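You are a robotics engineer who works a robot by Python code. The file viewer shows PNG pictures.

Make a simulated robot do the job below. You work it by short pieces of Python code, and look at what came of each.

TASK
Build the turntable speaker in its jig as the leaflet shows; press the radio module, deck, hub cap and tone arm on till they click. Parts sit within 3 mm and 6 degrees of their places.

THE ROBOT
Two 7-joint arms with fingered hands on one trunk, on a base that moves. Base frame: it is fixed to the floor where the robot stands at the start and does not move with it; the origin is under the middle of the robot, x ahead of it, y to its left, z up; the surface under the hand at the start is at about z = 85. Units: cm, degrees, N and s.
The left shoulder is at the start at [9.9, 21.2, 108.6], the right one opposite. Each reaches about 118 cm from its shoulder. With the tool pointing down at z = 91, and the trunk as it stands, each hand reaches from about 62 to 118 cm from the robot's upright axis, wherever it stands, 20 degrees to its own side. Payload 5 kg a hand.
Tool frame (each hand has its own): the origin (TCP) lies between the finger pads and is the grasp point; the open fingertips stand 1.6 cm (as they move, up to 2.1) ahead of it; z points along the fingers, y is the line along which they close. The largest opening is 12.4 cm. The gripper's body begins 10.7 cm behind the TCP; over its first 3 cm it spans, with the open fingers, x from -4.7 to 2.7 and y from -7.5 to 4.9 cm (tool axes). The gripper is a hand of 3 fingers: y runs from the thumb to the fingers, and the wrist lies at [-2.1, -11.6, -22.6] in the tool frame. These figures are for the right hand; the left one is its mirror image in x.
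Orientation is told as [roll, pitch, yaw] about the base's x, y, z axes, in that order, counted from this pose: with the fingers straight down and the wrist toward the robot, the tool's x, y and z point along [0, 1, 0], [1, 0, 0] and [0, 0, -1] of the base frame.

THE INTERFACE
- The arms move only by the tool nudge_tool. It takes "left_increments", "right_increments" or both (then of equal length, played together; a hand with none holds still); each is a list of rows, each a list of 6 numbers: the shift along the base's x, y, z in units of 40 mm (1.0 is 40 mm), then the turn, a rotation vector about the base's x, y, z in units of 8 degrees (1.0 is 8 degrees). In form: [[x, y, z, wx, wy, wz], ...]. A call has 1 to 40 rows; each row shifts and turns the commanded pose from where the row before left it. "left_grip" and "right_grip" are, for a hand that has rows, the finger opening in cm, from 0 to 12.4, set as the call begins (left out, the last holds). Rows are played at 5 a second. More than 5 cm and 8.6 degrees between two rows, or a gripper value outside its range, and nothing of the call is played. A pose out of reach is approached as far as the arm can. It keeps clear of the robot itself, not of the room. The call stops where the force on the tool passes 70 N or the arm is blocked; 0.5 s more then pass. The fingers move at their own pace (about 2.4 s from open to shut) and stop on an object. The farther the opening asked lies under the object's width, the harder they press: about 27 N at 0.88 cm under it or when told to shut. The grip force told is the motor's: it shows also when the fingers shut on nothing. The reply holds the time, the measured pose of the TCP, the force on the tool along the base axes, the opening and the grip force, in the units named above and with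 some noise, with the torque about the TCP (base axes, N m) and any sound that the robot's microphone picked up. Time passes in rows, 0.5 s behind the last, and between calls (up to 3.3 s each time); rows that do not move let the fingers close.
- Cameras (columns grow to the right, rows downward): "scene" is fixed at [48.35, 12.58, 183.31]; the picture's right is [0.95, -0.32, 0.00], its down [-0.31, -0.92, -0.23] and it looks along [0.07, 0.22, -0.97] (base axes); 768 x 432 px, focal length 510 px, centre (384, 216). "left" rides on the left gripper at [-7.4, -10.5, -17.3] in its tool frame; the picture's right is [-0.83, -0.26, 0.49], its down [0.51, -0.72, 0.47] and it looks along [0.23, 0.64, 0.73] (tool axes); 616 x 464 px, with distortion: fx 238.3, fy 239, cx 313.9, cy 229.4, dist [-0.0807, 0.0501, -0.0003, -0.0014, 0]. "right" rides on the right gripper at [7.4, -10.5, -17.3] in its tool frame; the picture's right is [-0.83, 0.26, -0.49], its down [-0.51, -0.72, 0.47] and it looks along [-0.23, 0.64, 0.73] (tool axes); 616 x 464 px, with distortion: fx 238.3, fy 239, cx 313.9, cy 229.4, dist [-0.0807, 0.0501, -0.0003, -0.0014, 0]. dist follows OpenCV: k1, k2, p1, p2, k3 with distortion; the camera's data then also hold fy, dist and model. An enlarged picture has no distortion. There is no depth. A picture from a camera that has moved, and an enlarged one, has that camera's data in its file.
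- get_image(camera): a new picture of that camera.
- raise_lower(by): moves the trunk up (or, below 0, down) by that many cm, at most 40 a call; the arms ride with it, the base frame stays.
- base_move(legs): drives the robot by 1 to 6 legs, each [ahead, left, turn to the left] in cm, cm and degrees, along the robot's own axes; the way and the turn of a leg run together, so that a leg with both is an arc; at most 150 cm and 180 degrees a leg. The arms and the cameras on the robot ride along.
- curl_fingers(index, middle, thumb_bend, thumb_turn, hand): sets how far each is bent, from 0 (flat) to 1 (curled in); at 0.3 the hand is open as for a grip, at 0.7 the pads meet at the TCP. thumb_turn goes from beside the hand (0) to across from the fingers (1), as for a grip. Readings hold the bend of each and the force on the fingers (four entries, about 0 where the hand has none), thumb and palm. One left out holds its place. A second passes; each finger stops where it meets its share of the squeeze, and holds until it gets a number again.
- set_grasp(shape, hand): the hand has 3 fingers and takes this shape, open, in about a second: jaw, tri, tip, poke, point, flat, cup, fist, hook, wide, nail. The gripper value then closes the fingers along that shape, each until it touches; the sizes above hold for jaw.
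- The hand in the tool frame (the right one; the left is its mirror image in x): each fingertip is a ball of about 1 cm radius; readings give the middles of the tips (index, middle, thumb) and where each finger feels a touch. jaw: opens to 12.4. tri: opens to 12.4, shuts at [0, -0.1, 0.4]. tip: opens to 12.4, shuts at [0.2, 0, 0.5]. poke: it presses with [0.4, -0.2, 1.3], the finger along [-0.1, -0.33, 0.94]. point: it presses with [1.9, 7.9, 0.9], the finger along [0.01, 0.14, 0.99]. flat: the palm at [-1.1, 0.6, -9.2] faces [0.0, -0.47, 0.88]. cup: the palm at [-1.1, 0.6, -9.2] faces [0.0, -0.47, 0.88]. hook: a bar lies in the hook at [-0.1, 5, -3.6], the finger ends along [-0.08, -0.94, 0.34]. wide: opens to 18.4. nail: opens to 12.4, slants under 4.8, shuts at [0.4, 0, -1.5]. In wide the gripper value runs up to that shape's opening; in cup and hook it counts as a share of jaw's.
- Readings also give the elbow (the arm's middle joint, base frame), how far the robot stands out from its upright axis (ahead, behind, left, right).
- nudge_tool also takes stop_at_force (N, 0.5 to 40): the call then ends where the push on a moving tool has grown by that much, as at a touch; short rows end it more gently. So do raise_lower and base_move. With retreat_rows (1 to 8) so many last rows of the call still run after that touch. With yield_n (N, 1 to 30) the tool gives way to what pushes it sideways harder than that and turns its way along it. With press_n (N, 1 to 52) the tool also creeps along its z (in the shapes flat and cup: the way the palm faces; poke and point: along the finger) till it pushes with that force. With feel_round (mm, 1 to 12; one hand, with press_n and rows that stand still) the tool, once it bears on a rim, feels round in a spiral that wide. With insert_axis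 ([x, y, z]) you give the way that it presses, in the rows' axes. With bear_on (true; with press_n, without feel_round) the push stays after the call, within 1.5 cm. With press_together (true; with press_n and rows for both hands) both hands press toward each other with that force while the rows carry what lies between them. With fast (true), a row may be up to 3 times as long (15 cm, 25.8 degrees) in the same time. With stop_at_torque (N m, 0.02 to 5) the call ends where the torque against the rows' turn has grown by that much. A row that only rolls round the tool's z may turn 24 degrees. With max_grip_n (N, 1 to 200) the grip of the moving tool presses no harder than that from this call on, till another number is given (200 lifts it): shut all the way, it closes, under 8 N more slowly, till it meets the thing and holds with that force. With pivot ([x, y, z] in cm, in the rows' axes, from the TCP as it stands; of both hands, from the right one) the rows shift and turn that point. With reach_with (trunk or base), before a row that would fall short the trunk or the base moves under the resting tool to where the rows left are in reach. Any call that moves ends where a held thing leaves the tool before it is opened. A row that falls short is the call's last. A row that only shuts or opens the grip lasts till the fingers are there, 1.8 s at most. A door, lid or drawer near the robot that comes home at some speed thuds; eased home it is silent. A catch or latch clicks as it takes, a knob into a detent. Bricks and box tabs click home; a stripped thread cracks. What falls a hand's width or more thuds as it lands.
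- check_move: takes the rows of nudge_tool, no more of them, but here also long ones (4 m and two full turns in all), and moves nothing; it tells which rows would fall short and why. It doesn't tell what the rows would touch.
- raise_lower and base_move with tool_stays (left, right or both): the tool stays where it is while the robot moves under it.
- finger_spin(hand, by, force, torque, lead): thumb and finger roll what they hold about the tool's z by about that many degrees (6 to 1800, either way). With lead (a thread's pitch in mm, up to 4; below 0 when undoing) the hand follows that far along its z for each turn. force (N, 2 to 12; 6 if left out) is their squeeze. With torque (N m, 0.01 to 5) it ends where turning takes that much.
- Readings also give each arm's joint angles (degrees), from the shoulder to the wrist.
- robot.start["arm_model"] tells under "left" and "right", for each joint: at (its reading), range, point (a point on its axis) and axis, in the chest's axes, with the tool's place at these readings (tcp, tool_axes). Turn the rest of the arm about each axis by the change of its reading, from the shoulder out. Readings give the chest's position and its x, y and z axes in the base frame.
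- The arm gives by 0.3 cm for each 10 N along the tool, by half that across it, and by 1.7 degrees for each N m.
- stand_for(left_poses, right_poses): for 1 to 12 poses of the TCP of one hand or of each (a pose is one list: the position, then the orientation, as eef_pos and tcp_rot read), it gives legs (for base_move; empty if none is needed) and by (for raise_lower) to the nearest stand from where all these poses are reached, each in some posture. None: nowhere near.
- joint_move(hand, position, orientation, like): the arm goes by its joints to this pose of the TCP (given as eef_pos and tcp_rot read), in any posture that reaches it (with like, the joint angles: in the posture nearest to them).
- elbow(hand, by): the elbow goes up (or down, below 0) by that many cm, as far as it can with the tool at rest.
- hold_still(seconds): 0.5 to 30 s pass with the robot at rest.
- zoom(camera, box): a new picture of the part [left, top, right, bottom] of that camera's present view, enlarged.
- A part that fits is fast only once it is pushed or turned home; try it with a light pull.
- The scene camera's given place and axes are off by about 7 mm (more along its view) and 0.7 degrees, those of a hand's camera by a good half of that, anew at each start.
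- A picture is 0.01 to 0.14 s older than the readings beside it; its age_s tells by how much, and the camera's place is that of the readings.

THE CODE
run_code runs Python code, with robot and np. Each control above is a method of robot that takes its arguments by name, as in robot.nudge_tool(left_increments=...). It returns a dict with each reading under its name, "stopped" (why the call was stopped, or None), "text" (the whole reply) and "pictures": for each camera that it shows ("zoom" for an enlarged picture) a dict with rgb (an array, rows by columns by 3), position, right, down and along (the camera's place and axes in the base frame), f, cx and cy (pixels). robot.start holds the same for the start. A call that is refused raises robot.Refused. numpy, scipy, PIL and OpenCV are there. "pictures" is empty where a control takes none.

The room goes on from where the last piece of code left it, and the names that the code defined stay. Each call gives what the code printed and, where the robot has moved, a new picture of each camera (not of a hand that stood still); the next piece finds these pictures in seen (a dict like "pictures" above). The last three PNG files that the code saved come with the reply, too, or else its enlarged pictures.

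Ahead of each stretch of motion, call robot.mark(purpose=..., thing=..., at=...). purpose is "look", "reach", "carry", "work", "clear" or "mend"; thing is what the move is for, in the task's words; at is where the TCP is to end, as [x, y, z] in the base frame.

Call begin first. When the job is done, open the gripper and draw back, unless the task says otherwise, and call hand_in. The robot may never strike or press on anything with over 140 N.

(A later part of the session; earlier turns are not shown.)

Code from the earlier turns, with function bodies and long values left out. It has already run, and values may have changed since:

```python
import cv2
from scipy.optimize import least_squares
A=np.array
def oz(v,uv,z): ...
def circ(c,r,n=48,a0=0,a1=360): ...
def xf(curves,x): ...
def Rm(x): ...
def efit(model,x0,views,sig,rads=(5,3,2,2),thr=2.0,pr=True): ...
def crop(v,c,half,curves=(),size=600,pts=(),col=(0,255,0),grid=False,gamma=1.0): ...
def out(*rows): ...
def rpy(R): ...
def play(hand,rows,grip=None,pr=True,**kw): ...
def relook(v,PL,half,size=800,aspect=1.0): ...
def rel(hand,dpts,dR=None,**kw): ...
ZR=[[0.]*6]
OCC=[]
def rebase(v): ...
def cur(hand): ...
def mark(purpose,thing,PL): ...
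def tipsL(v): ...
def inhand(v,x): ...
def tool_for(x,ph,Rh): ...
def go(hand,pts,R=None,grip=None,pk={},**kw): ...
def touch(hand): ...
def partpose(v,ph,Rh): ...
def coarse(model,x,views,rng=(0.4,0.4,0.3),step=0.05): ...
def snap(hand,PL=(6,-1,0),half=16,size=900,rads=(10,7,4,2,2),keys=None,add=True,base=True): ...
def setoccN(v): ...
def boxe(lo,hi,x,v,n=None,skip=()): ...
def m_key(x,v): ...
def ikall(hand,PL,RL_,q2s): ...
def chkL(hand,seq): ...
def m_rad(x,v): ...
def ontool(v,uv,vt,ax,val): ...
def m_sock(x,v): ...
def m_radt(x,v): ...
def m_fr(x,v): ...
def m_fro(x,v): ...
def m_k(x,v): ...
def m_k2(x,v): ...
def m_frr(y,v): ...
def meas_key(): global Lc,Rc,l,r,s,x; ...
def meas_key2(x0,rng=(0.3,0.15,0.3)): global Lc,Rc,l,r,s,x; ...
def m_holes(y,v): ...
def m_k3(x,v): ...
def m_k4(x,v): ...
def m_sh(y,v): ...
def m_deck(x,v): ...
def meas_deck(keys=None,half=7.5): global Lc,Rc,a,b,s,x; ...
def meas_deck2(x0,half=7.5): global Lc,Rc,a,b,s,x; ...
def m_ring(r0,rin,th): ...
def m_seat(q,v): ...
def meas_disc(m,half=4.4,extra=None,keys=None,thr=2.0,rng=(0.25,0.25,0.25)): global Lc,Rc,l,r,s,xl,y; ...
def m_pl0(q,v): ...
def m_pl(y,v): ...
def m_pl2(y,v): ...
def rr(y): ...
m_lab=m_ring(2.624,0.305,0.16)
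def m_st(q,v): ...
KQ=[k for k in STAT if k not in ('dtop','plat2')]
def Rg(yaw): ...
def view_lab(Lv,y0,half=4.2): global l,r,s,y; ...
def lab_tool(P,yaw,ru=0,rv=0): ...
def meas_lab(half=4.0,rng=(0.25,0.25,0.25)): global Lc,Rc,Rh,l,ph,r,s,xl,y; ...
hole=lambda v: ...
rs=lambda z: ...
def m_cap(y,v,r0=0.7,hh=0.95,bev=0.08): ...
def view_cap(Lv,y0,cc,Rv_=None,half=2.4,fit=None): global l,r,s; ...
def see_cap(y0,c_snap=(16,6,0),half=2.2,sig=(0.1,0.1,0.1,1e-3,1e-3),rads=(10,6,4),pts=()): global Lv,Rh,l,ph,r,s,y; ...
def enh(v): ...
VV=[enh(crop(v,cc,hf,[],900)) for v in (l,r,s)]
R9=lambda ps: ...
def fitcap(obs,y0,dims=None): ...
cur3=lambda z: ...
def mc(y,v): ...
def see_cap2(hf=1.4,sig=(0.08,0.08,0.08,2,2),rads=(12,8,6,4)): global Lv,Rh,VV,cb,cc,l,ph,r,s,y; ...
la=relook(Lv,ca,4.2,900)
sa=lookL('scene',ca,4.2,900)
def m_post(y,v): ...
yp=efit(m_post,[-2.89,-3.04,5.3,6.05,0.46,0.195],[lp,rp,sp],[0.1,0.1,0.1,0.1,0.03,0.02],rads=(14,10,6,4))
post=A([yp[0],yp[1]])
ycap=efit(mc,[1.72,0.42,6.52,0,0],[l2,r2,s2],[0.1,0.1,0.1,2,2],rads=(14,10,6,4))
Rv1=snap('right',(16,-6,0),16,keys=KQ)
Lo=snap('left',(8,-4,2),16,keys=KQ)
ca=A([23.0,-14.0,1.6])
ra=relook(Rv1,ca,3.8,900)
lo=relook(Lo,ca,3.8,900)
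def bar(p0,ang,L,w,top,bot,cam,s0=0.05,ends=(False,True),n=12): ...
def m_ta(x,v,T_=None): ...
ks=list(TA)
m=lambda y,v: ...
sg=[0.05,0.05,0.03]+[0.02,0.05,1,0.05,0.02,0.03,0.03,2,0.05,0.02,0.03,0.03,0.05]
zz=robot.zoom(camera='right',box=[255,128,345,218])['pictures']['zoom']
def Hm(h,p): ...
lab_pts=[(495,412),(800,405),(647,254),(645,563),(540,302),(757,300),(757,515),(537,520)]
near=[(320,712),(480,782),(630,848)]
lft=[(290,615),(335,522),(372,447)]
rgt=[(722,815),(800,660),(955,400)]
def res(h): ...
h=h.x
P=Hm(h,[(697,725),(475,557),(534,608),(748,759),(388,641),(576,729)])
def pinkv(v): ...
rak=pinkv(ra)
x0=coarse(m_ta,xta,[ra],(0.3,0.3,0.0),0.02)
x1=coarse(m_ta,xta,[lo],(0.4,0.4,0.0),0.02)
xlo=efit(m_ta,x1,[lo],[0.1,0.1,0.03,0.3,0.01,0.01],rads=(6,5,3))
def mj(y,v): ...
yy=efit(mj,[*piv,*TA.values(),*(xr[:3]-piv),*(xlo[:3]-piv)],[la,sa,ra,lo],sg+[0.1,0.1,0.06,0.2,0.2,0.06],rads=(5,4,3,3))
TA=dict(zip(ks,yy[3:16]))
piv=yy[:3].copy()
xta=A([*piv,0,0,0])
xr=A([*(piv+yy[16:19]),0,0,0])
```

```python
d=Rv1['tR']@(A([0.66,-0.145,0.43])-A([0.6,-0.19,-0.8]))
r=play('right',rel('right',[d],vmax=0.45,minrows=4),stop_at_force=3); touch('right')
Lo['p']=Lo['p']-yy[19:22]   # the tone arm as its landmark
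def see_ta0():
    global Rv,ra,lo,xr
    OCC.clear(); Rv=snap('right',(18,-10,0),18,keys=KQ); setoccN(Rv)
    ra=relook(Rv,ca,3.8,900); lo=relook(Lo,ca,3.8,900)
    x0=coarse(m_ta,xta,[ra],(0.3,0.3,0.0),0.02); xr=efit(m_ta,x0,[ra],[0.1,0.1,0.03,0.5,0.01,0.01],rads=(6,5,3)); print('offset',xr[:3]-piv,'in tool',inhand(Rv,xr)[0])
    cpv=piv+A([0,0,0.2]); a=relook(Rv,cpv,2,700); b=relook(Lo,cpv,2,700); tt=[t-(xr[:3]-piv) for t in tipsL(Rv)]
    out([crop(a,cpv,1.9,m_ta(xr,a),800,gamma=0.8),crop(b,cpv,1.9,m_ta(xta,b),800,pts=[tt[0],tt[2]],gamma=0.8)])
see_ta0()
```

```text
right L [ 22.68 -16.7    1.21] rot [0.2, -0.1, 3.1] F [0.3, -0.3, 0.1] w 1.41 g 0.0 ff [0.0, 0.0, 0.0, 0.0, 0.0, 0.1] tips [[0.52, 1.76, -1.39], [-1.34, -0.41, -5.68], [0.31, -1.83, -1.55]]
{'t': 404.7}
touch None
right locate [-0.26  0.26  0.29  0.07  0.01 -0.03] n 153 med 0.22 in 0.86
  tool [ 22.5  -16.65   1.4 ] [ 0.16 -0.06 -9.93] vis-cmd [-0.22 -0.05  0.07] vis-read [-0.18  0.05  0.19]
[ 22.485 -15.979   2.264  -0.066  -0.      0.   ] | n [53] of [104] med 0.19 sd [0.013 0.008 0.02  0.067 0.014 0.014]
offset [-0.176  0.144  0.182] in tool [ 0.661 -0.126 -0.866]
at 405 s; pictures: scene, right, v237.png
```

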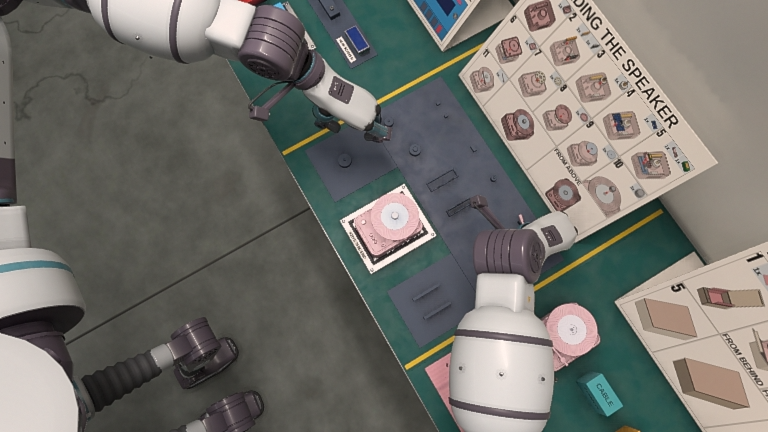

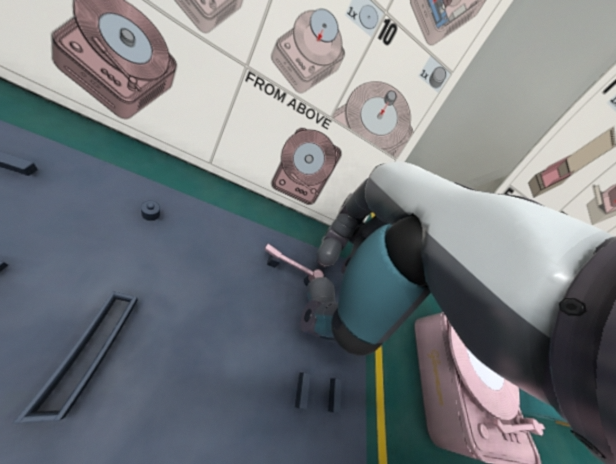

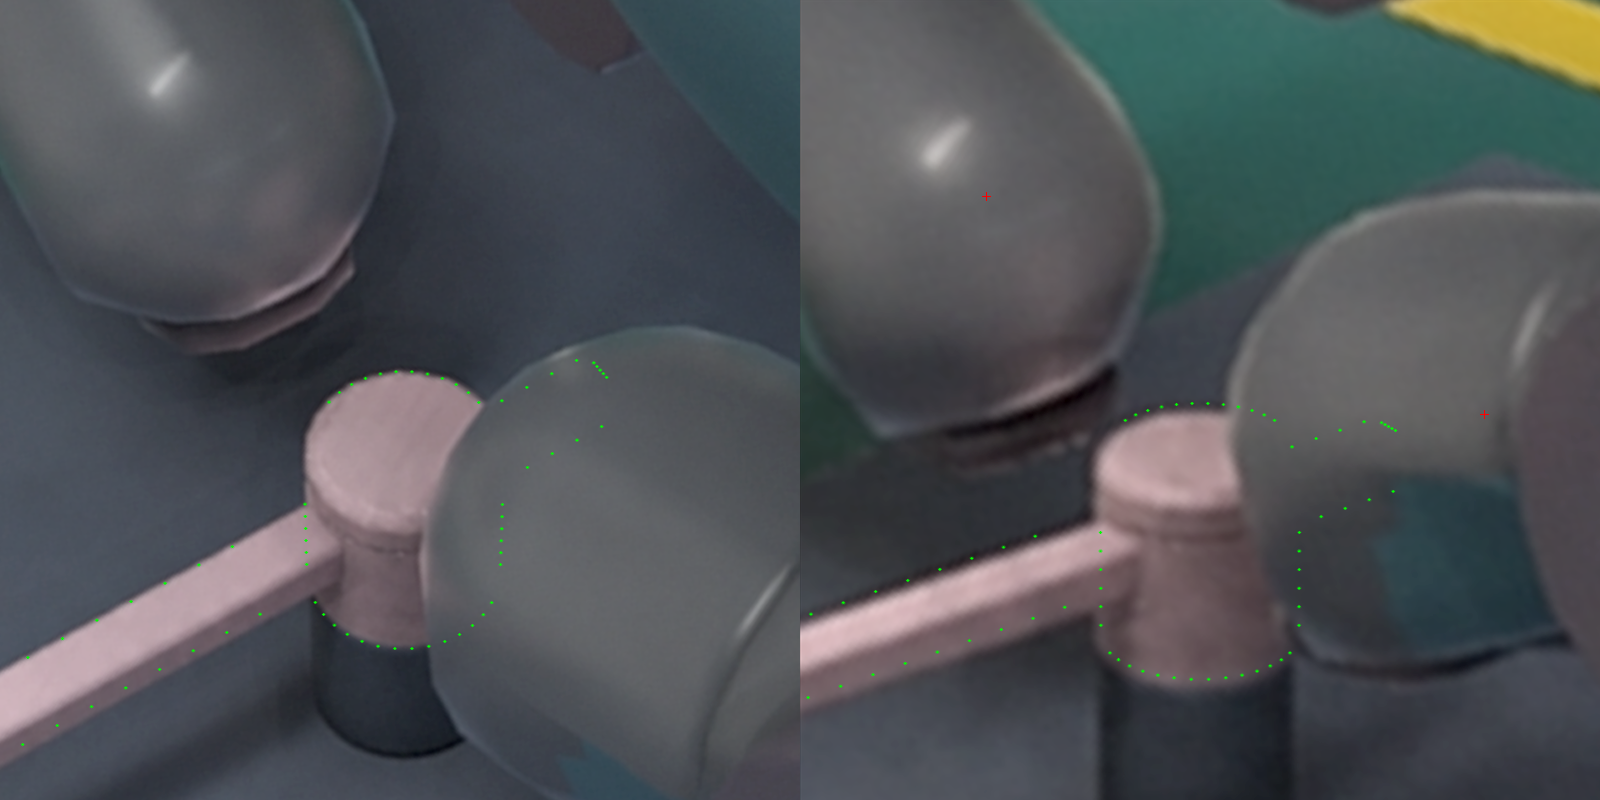

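```python
cpv=piv+A([0,0,0.2]); a=crop(relook(Rv,cpv,2,700),cpv,1.9,[],800)
for p in [(190,352),(250,346),(325,305),(145,322),(354,265)]:
    q=oz(a,p,Rv['tp'][2]+0.33); print(p,(Rv['tR'].T@(q-Rv['tp'])).round(2))
d=Rv['tR']@A([0.06,0.03,-0.03])
r=play('right',rel('right',[d],minrows=1)+ZR*6,grip=0,max_grip_n=5); touch('right')
see_ta0()
```

```text
(190, 352) [ 1.01  1.25 -0.33]
(250, 346) [ 0.74  1.12 -0.33]
(325, 305) [ 0.29  1.13 -0.33]
(145, 322) [ 1.09  1.54 -0.33]
(354, 265) [ 0.02  1.27 -0.33]
right L [ 22.93 -16.56   1.17] rot [0.2, -0.2, 3.1] F [0.6, -0.3, 1.6] w 0.16 g 5.4 ff [4.9, 0.0, 0.1, 0.0, 4.2, 0.0] tips [[0.6, 0.84, -1.38], [-1.3, -0.48, -6.81], [0.28, -1.31, -1.59]]
{'t': 407.0}
touch [[0.44, 0.26, -0.7], None, [0.4, -0.74, -0.54]]
right locate [-0.33  0.13  0.21  0.02  0.06 -0.03] n 151 med 0.22 in 0.87
  tool [ 22.62 -16.61   1.47] [ 0.17 -0.16 -9.91] vis-cmd [ 0.08 -0.01  0.04] vis-read [-0.31 -0.05  0.3 ]
[ 22.528 -15.983   2.274   0.49   -0.     -0.   ] | n [41] of [104] med 0.11 sd [0.015 0.009 0.024 0.084 0.014 0.014]
offset [-0.133  0.139  0.192] in tool [ 0.603 -0.195 -0.804]
at 407 s; pictures: scene, right, v238.png
```

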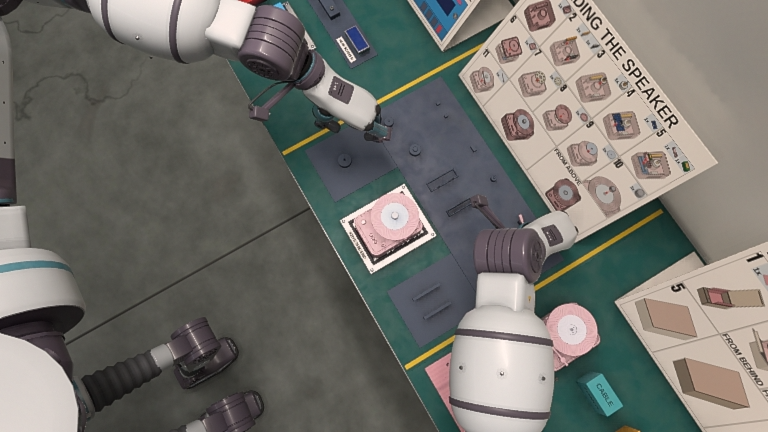

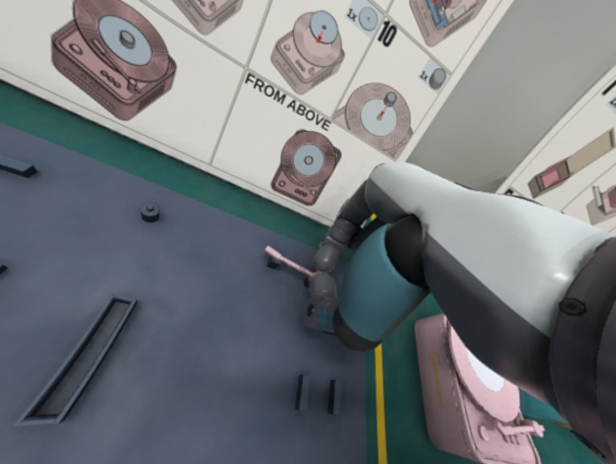

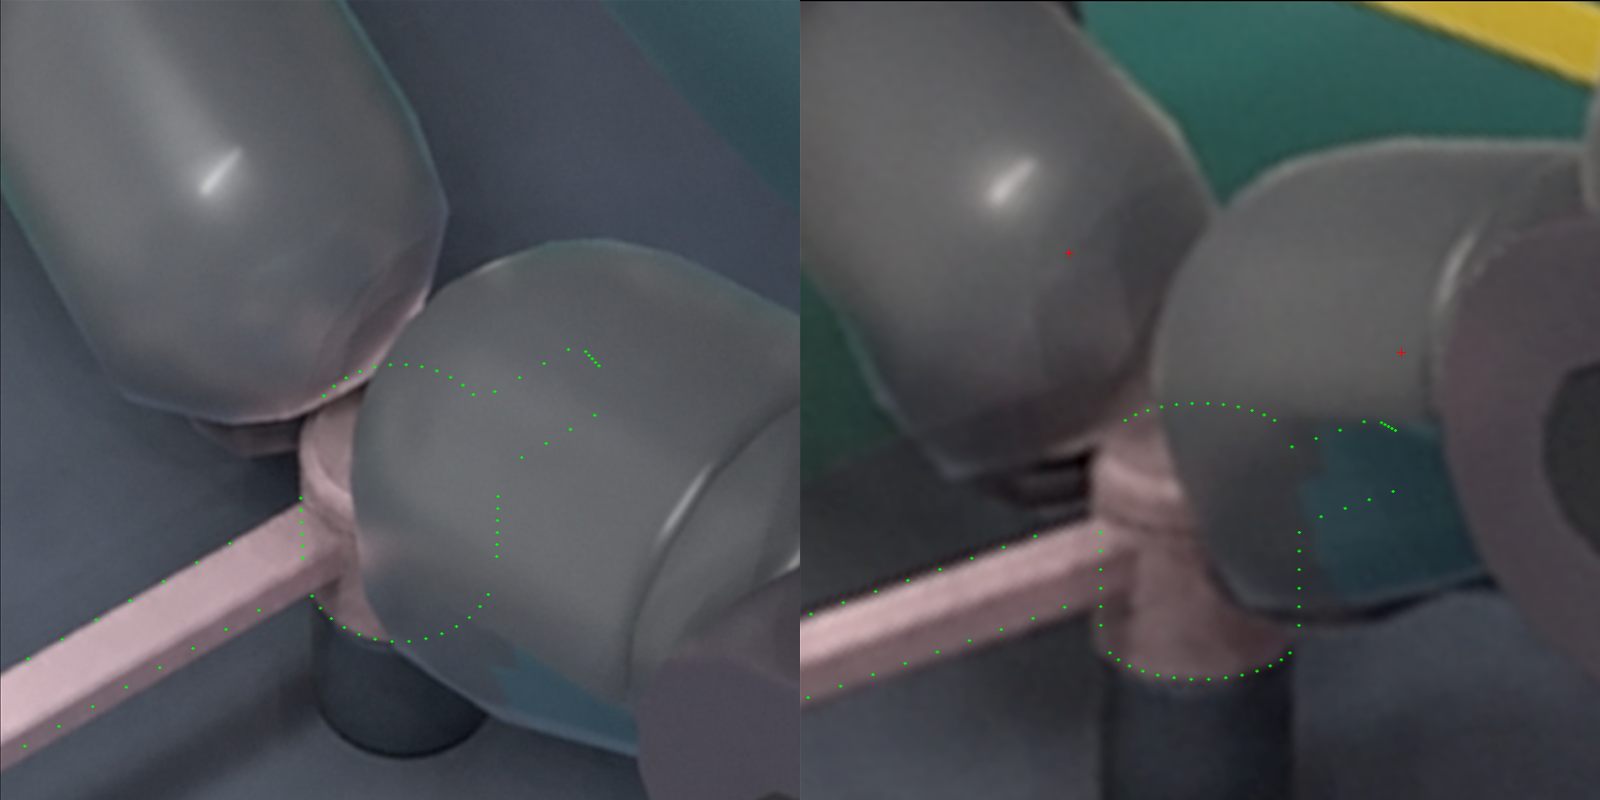

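```python
ph,Rh=inhand(Rv,xr); ph_pick,Rh_pick=ph.copy(),Rh.copy()
mark('carry','tone arm',(-2.7,-3.67,5.7))
r=play('right',rel('right',[(0,0,1.3)],vmax=0.35,minrows=4),stop_at_force=5); touch('right')
def see_ta(c_snap,half=3.7,sig=(0.1,0.1,0.1,2,3,3),rng=(0.2,0.2,0.2),scene=False,lsnap=False):
    global Rv,ra,lo,xr,ph,Rh,Lo,VV
    OCC.clear(); Rv=snap('right',c_snap,17,keys=KQ)
    if lsnap: OCC.clear(); Lo=snap('left',(2,2,2),15,keys=KQ)
    setoccN(Rv); x=partpose(Rv,ph,Rh); print('pred',x.round(3)); c=x[:3]+A([0.35,2.0,-0.5])
    ra=relook(Rv,c,half+0.1,900); lo=relook(Lo,c,half+0.1,900); vs=[ra,lo]
    x0=coarse(m_ta,x,vs,rng,0.04); xr=efit(m_ta,x0,vs,sig,rads=(10,7,5,3)); ph,Rh=inhand(Rv,xr); print('in tool',ph,'mouth',xr[:3]-Rm(xr)[:,2]*TA['H'])
    out([crop(v,c,half,m_ta(xr,v),900,gamma=0.85) for v in vs])
see_ta((18,-10,0))
```

```text
right L [ 23.05 -16.6    2.61] rot [0.2, -0.2, 3.1] F [0.2, -0.1, 0.7] w 0.08 g 4.7 ff [3.8, 0.1, 0.0, 0.0, 3.7, 0.0] tips [[0.6, 0.84, -1.38], [-1.3, -0.48, -6.81], [0.13, -1.33, -1.64]]
{'t': 408.4}
touch [[0.55, 0.3, -0.76], None, [0.48, -0.71, -0.71]]
right locate [-0.09  0.22  0.04 -0.01  0.11 -0.02] n 157 med 0.2 in 0.9
  tool [ 22.77 -16.51   2.76] [  0.07  -0.   -10.05] vis-cmd [ 0.16  0.1  -0.01] vis-read [-0.28  0.09  0.15]
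pred [ 22.688 -15.883   3.563   0.352  -0.07    0.178]
[ 22.727 -15.959   3.484   0.893   0.67    5.457] | n [48, 67] of [104, 104] med 0.66 sd [0.015 0.006 0.009 0.149 0.244 1.077]
in tool [ 0.535 -0.144 -0.724] mouth [ 22.627 -15.946   2.441]
at 408 s; pictures: scene, right, v239.png
```

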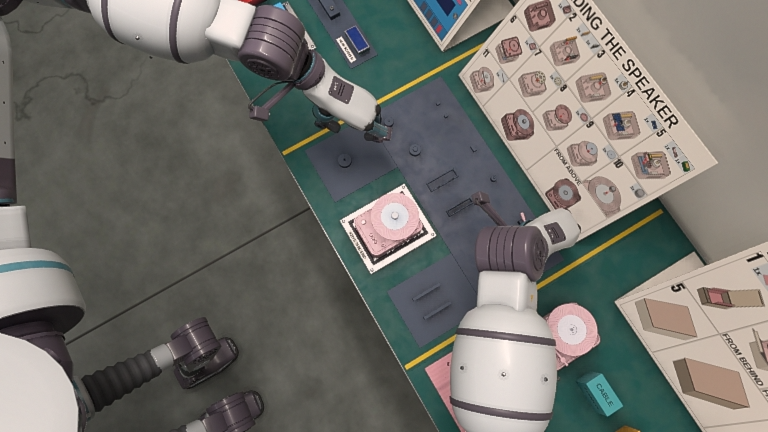

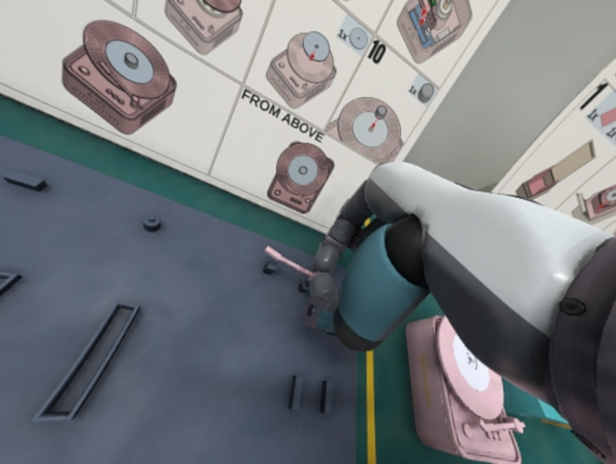

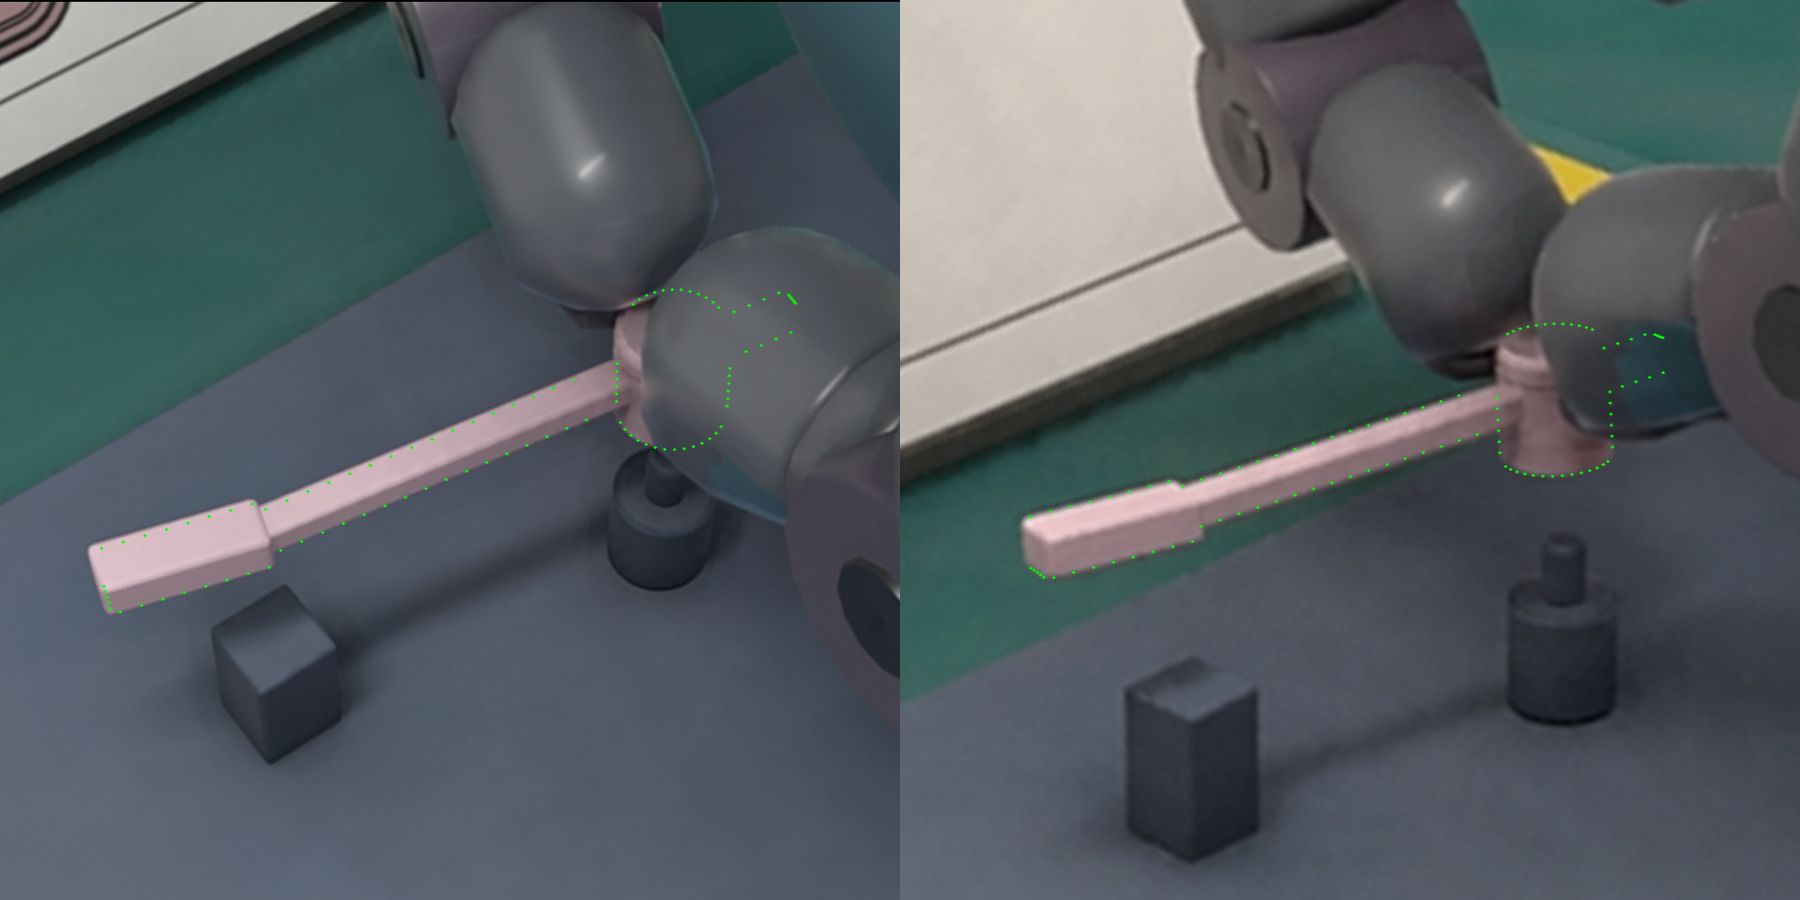

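```python
ph,Rh=ph_pick.copy(),Rh_pick.copy()
P,R=tool_for([*post,7.6,-0.7,0,0],ph,Rh); print(P,rpy(R))
p0=cur('right')[0]
r=go('right',[p0+A([-0.8,0.3,3.6]),A([9,-9.5,8.3]),P+A([1.0,-0.5,1.2]),P],R,pk=dict(vmax=2.8,blend=2.5)); touch('right')
see_ta((2,-2,2),lsnap=True,rng=(0.3,0.3,0.3))
```

```text
[-2.775 -3.664  6.795] [  0.172  -0.164 -11.099]
right L [-2.61 -3.86  6.55] rot [0.0, 0.1, 2.0] F [-0.4, 0.0, 0.0] w 0.11 g 5.1 ff [3.7, 0.0, 0.0, 0.0, 3.7, 0.0] tips [[0.6, 0.84, -1.38], [-1.3, -0.48, -6.81], [0.13, -1.33, -1.64]]
{'t': 411.8}
touch [[0.45, 0.29, -0.58], None, [0.48, -0.73, -0.64]]
right locate [ 0.07 -0.05  0.17 -0.02  0.08 -0.05] n 366 med 0.27 in 0.89
  tool [-2.72 -3.94  6.67] [  0.05   0.13 -11.05] vis-cmd [ 0.06 -0.28 -0.13] vis-read [-0.11 -0.08  0.12]
left locate [ 0.08 -0.25 -0.22 -0.05  0.06  0.01] n 354 med 0.57 in 0.74
  tool [ 3.12 17.7   8.25] [  0.2    0.03 -45.17] vis-cmd [ 0.04 -0.14 -0.21] vis-read [ 0.46 -0.31 -0.21]
pred [-2.794 -3.312  7.475 -0.652 -0.064  0.311]
[-2.612 -3.346  7.385 -0.805  0.818  4.931] | n [36, 66] of [104, 104] med 1.05 sd [0.011 0.006 0.009 0.112 0.244 0.892]
in tool [ 0.604 -0.009 -0.714] mouth [-2.702 -3.331  6.34 ]
at 412 s; pictures: scene, right, v240.png
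```

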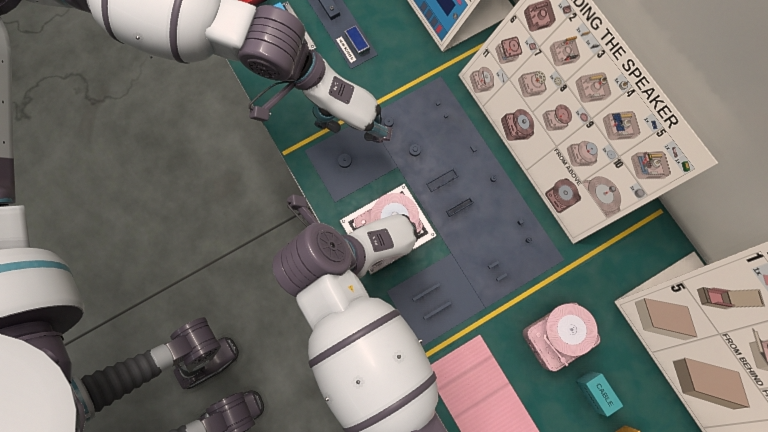

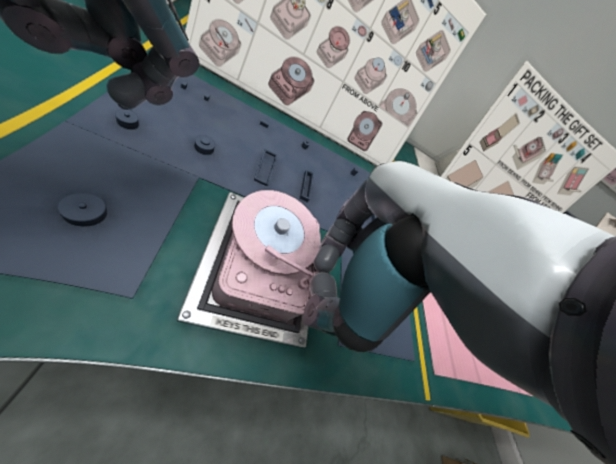

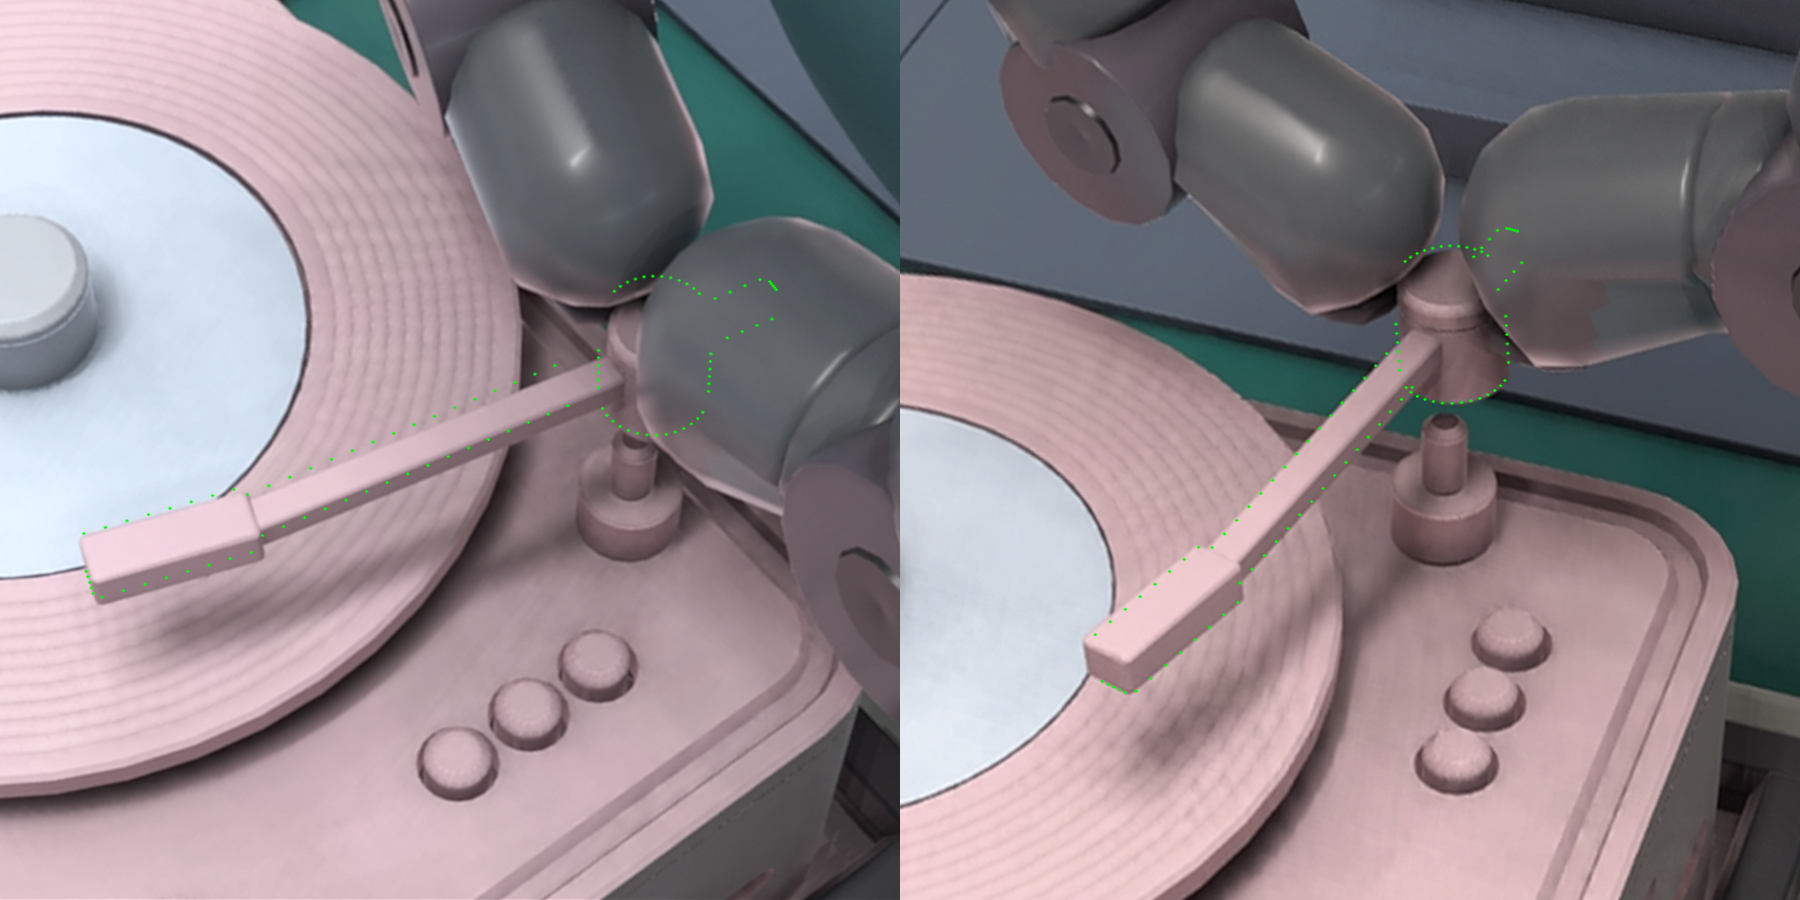

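```python
ylab_f2=A([1.728,0.437,5.573,-0.166,0.532])
def m_static(v,with_post=True):
    o=m_lab(ylab_f2,v)[:1]+mc(ycap,v)
    if with_post: o=o+m_post(yp,v)*2
    return o
def reg(v,pr=True):
    "shift the located camera so that post, cap and label fit"
    w=relook(v,[-0.5,-1,5.5],5.5,1100); mm=lambda y,vv:[c_+A(y[:3]) for c_ in m_static(vv)]
    o0=coarse(mm,[0,0,0],[w],(0.4,0.4,0.0),0.03); o=efit(mm,o0,[w],[0.2,0.2,0.15],rads=(6,4,3,2),pr=pr)
    v['p']=v['p']-o; 
    if 'tp' in v: v['tp']=v['tp']-o
    w['p']=w['p']-o; return w
setoccN(Rv); w1=reg(Rv); w2=reg(Lo); rebase(Rv)
ph,Rh=ph_pick.copy(),Rh_pick.copy()
def fit_ta(half=3.4,sig=(0.1,0.1,0.06,1.5,2,3),rng=(0.12,0.12,0.08)):
    global ra,lo,xr,ph,Rh,mouth
    setoccN(Rv); x=partpose(Rv,ph,Rh); print('pred',x.round(3)); c=x[:3]+A([0.35,1.8,-0.7])
    ra=relook(Rv,c,half+0.1,1000); lo=relook(Lo,c,half+0.1,1000); vs=[ra,lo]
    x0=coarse(m_ta,x,vs,rng,0.03); xr=efit(m_ta,x0,vs,sig,rads=(7,5,3,3)); ph,Rh=inhand(Rv,xr); mouth=xr[:3]-Rm(xr)[:,2]*TA['H']; print('in tool',ph,'mouth',mouth,'off',mouth[:2]-post)
    c2=A([*post,(xr[2]+5.2)/2]); a=relook(Rv,c2,1.7,700); b=relook(Lo,c2,1.7,700)
    out([crop(v,c,half,m_ta(xr,v)+m_post(yp,v),900,gamma=0.85) for v in vs],[crop(v,c2,1.6,m_ta(xr,v)+m_post(yp,v),800,gamma=0.85) for v in (a,b)])
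fit_ta()
```

```text
[ 0.007 -0.007 -0.003] | n [252] of [264] med 0.82 sd [0.006 0.004 0.01 ]
[ 0.152 -0.07  -0.109] | n [241] of [264] med 0.84 sd [0.007 0.019 0.018]
pred [-2.801 -3.305  7.478 -0.652 -0.064  0.311]
[-2.751 -3.294  7.476 -1.224  1.547  7.994] | n [57, 64] of [104, 104] med 0.97 sd [0.008 0.005 0.006 0.102 0.195 0.671]
in tool [ 0.622 -0.148 -0.802] mouth [-2.897 -3.266  6.439] off [-0.043 -0.229]
at 412 s; pictures: v241.png, v242.png
```

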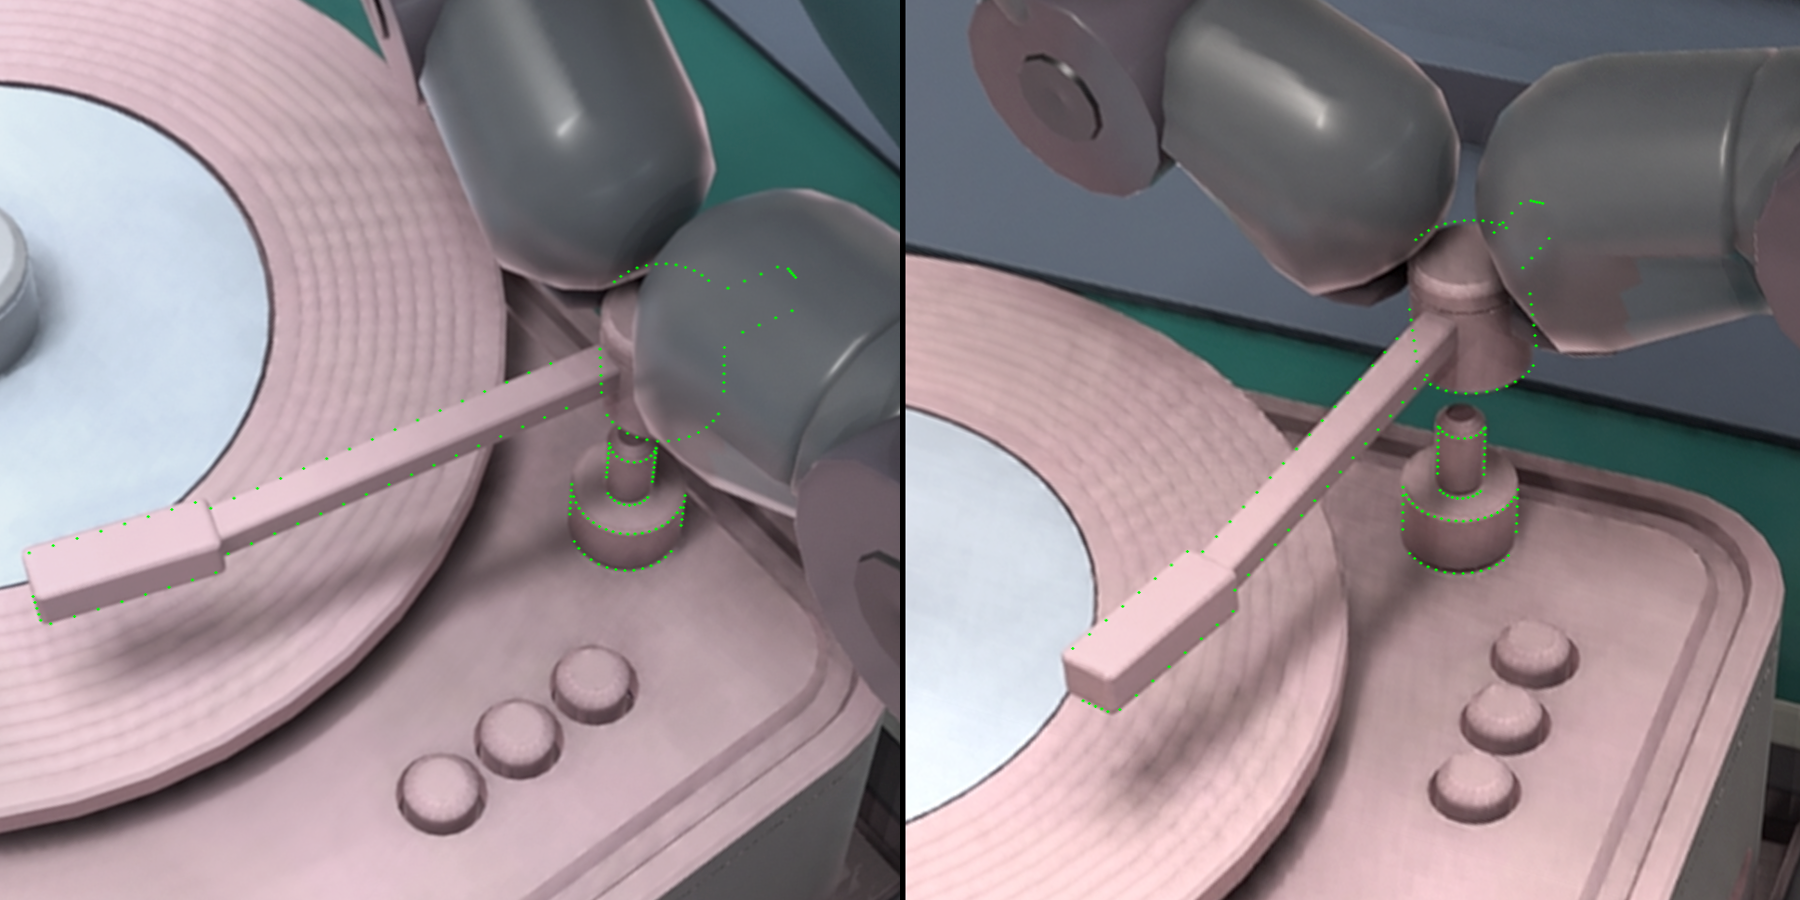

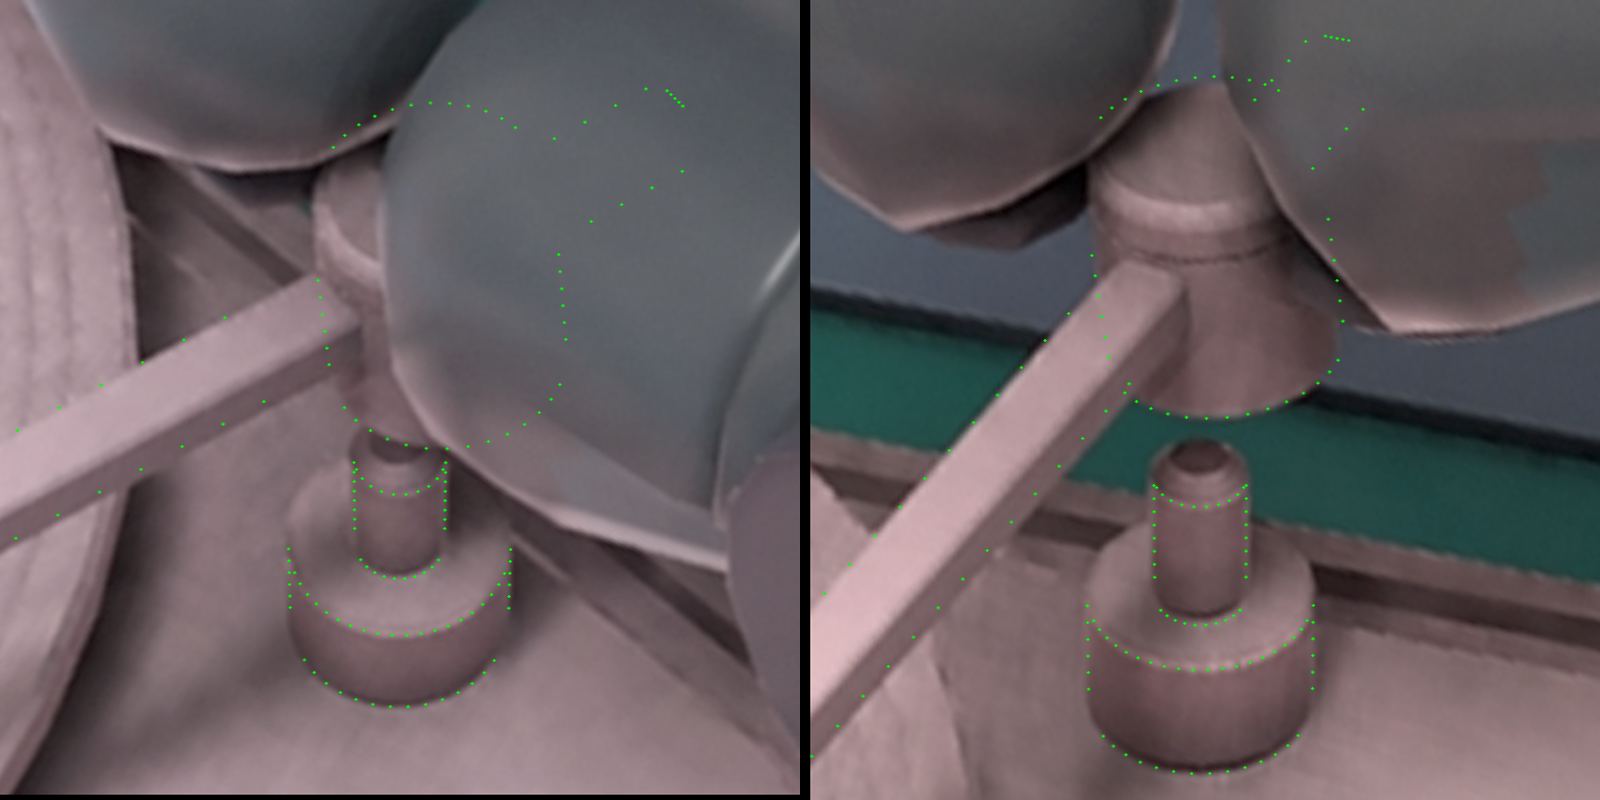

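```python
xt=A([0,0,0,-0.7,0.5,2.0]); xt[:3]=A([*post,6.2])+Rm(xt)[:,2]*TA['H']
P,R=tool_for(xt,ph,Rh); print(P,rpy(R))
r=go('right',[P],R,pk=dict(vmax=0.3,wmax=2.0,minrows=3),stop_at_force=3); touch('right')
def see_ta2(**kw):
    global Rv,Lo
    OCC.clear(); Rv=snap('right',(2,-2,2),17,keys=KQ); setoccN(Rv); reg(Rv); rebase(Rv)
    reg(Lo); fit_ta(**kw)
see_ta2()
```

```text
[-2.704 -3.698  6.463] [  0.191  -5.955 -10.543]
right L [-2.86 -3.57  6.51] rot [0.2, -6.3, 2.5] F [0.1, 0.1, 0.5] w 0.1 g 4.9 ff [3.7, 0.0, 0.1, 0.1, 3.9, 0.0] tips [[0.6, 0.84, -1.38], [-1.3, -0.48, -6.81], [0.13, -1.33, -1.64]]
{'t': 413.1}
touch [[0.51, 0.31, -0.55], None, [0.49, -0.7, -0.67]]
right locate [ 0.02  0.    0.02 -0.    0.1   0.03] n 369 med 0.24 in 0.83
  tool [-2.83 -3.67  6.51] [  0.22  -6.11 -10.66] vis-cmd [-0.12  0.03  0.05] vis-read [ 0.04 -0.11 -0.  ]
[ 0.026  0.003 -0.037] | n [219] of [264] med 1.05 sd [0.008 0.005 0.011]
[ 0.028 -0.074 -0.083] | n [243] of [264] med 0.87 sd [0.006 0.013 0.012]
pred [-2.968 -3.024  7.331 -0.808  0.503  1.845]
[-2.966 -3.025  7.326 -1.211  0.435  1.104] | n [56, 54] of [104, 104] med 0.9 sd [0.01  0.005 0.007 0.09  0.209 0.78 ]
in tool [ 0.621 -0.146 -0.797] mouth [-2.986 -3.017  6.278] off [-0.132  0.02 ]
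at 413 s; pictures: scene, right, v243.png, v244.png
```

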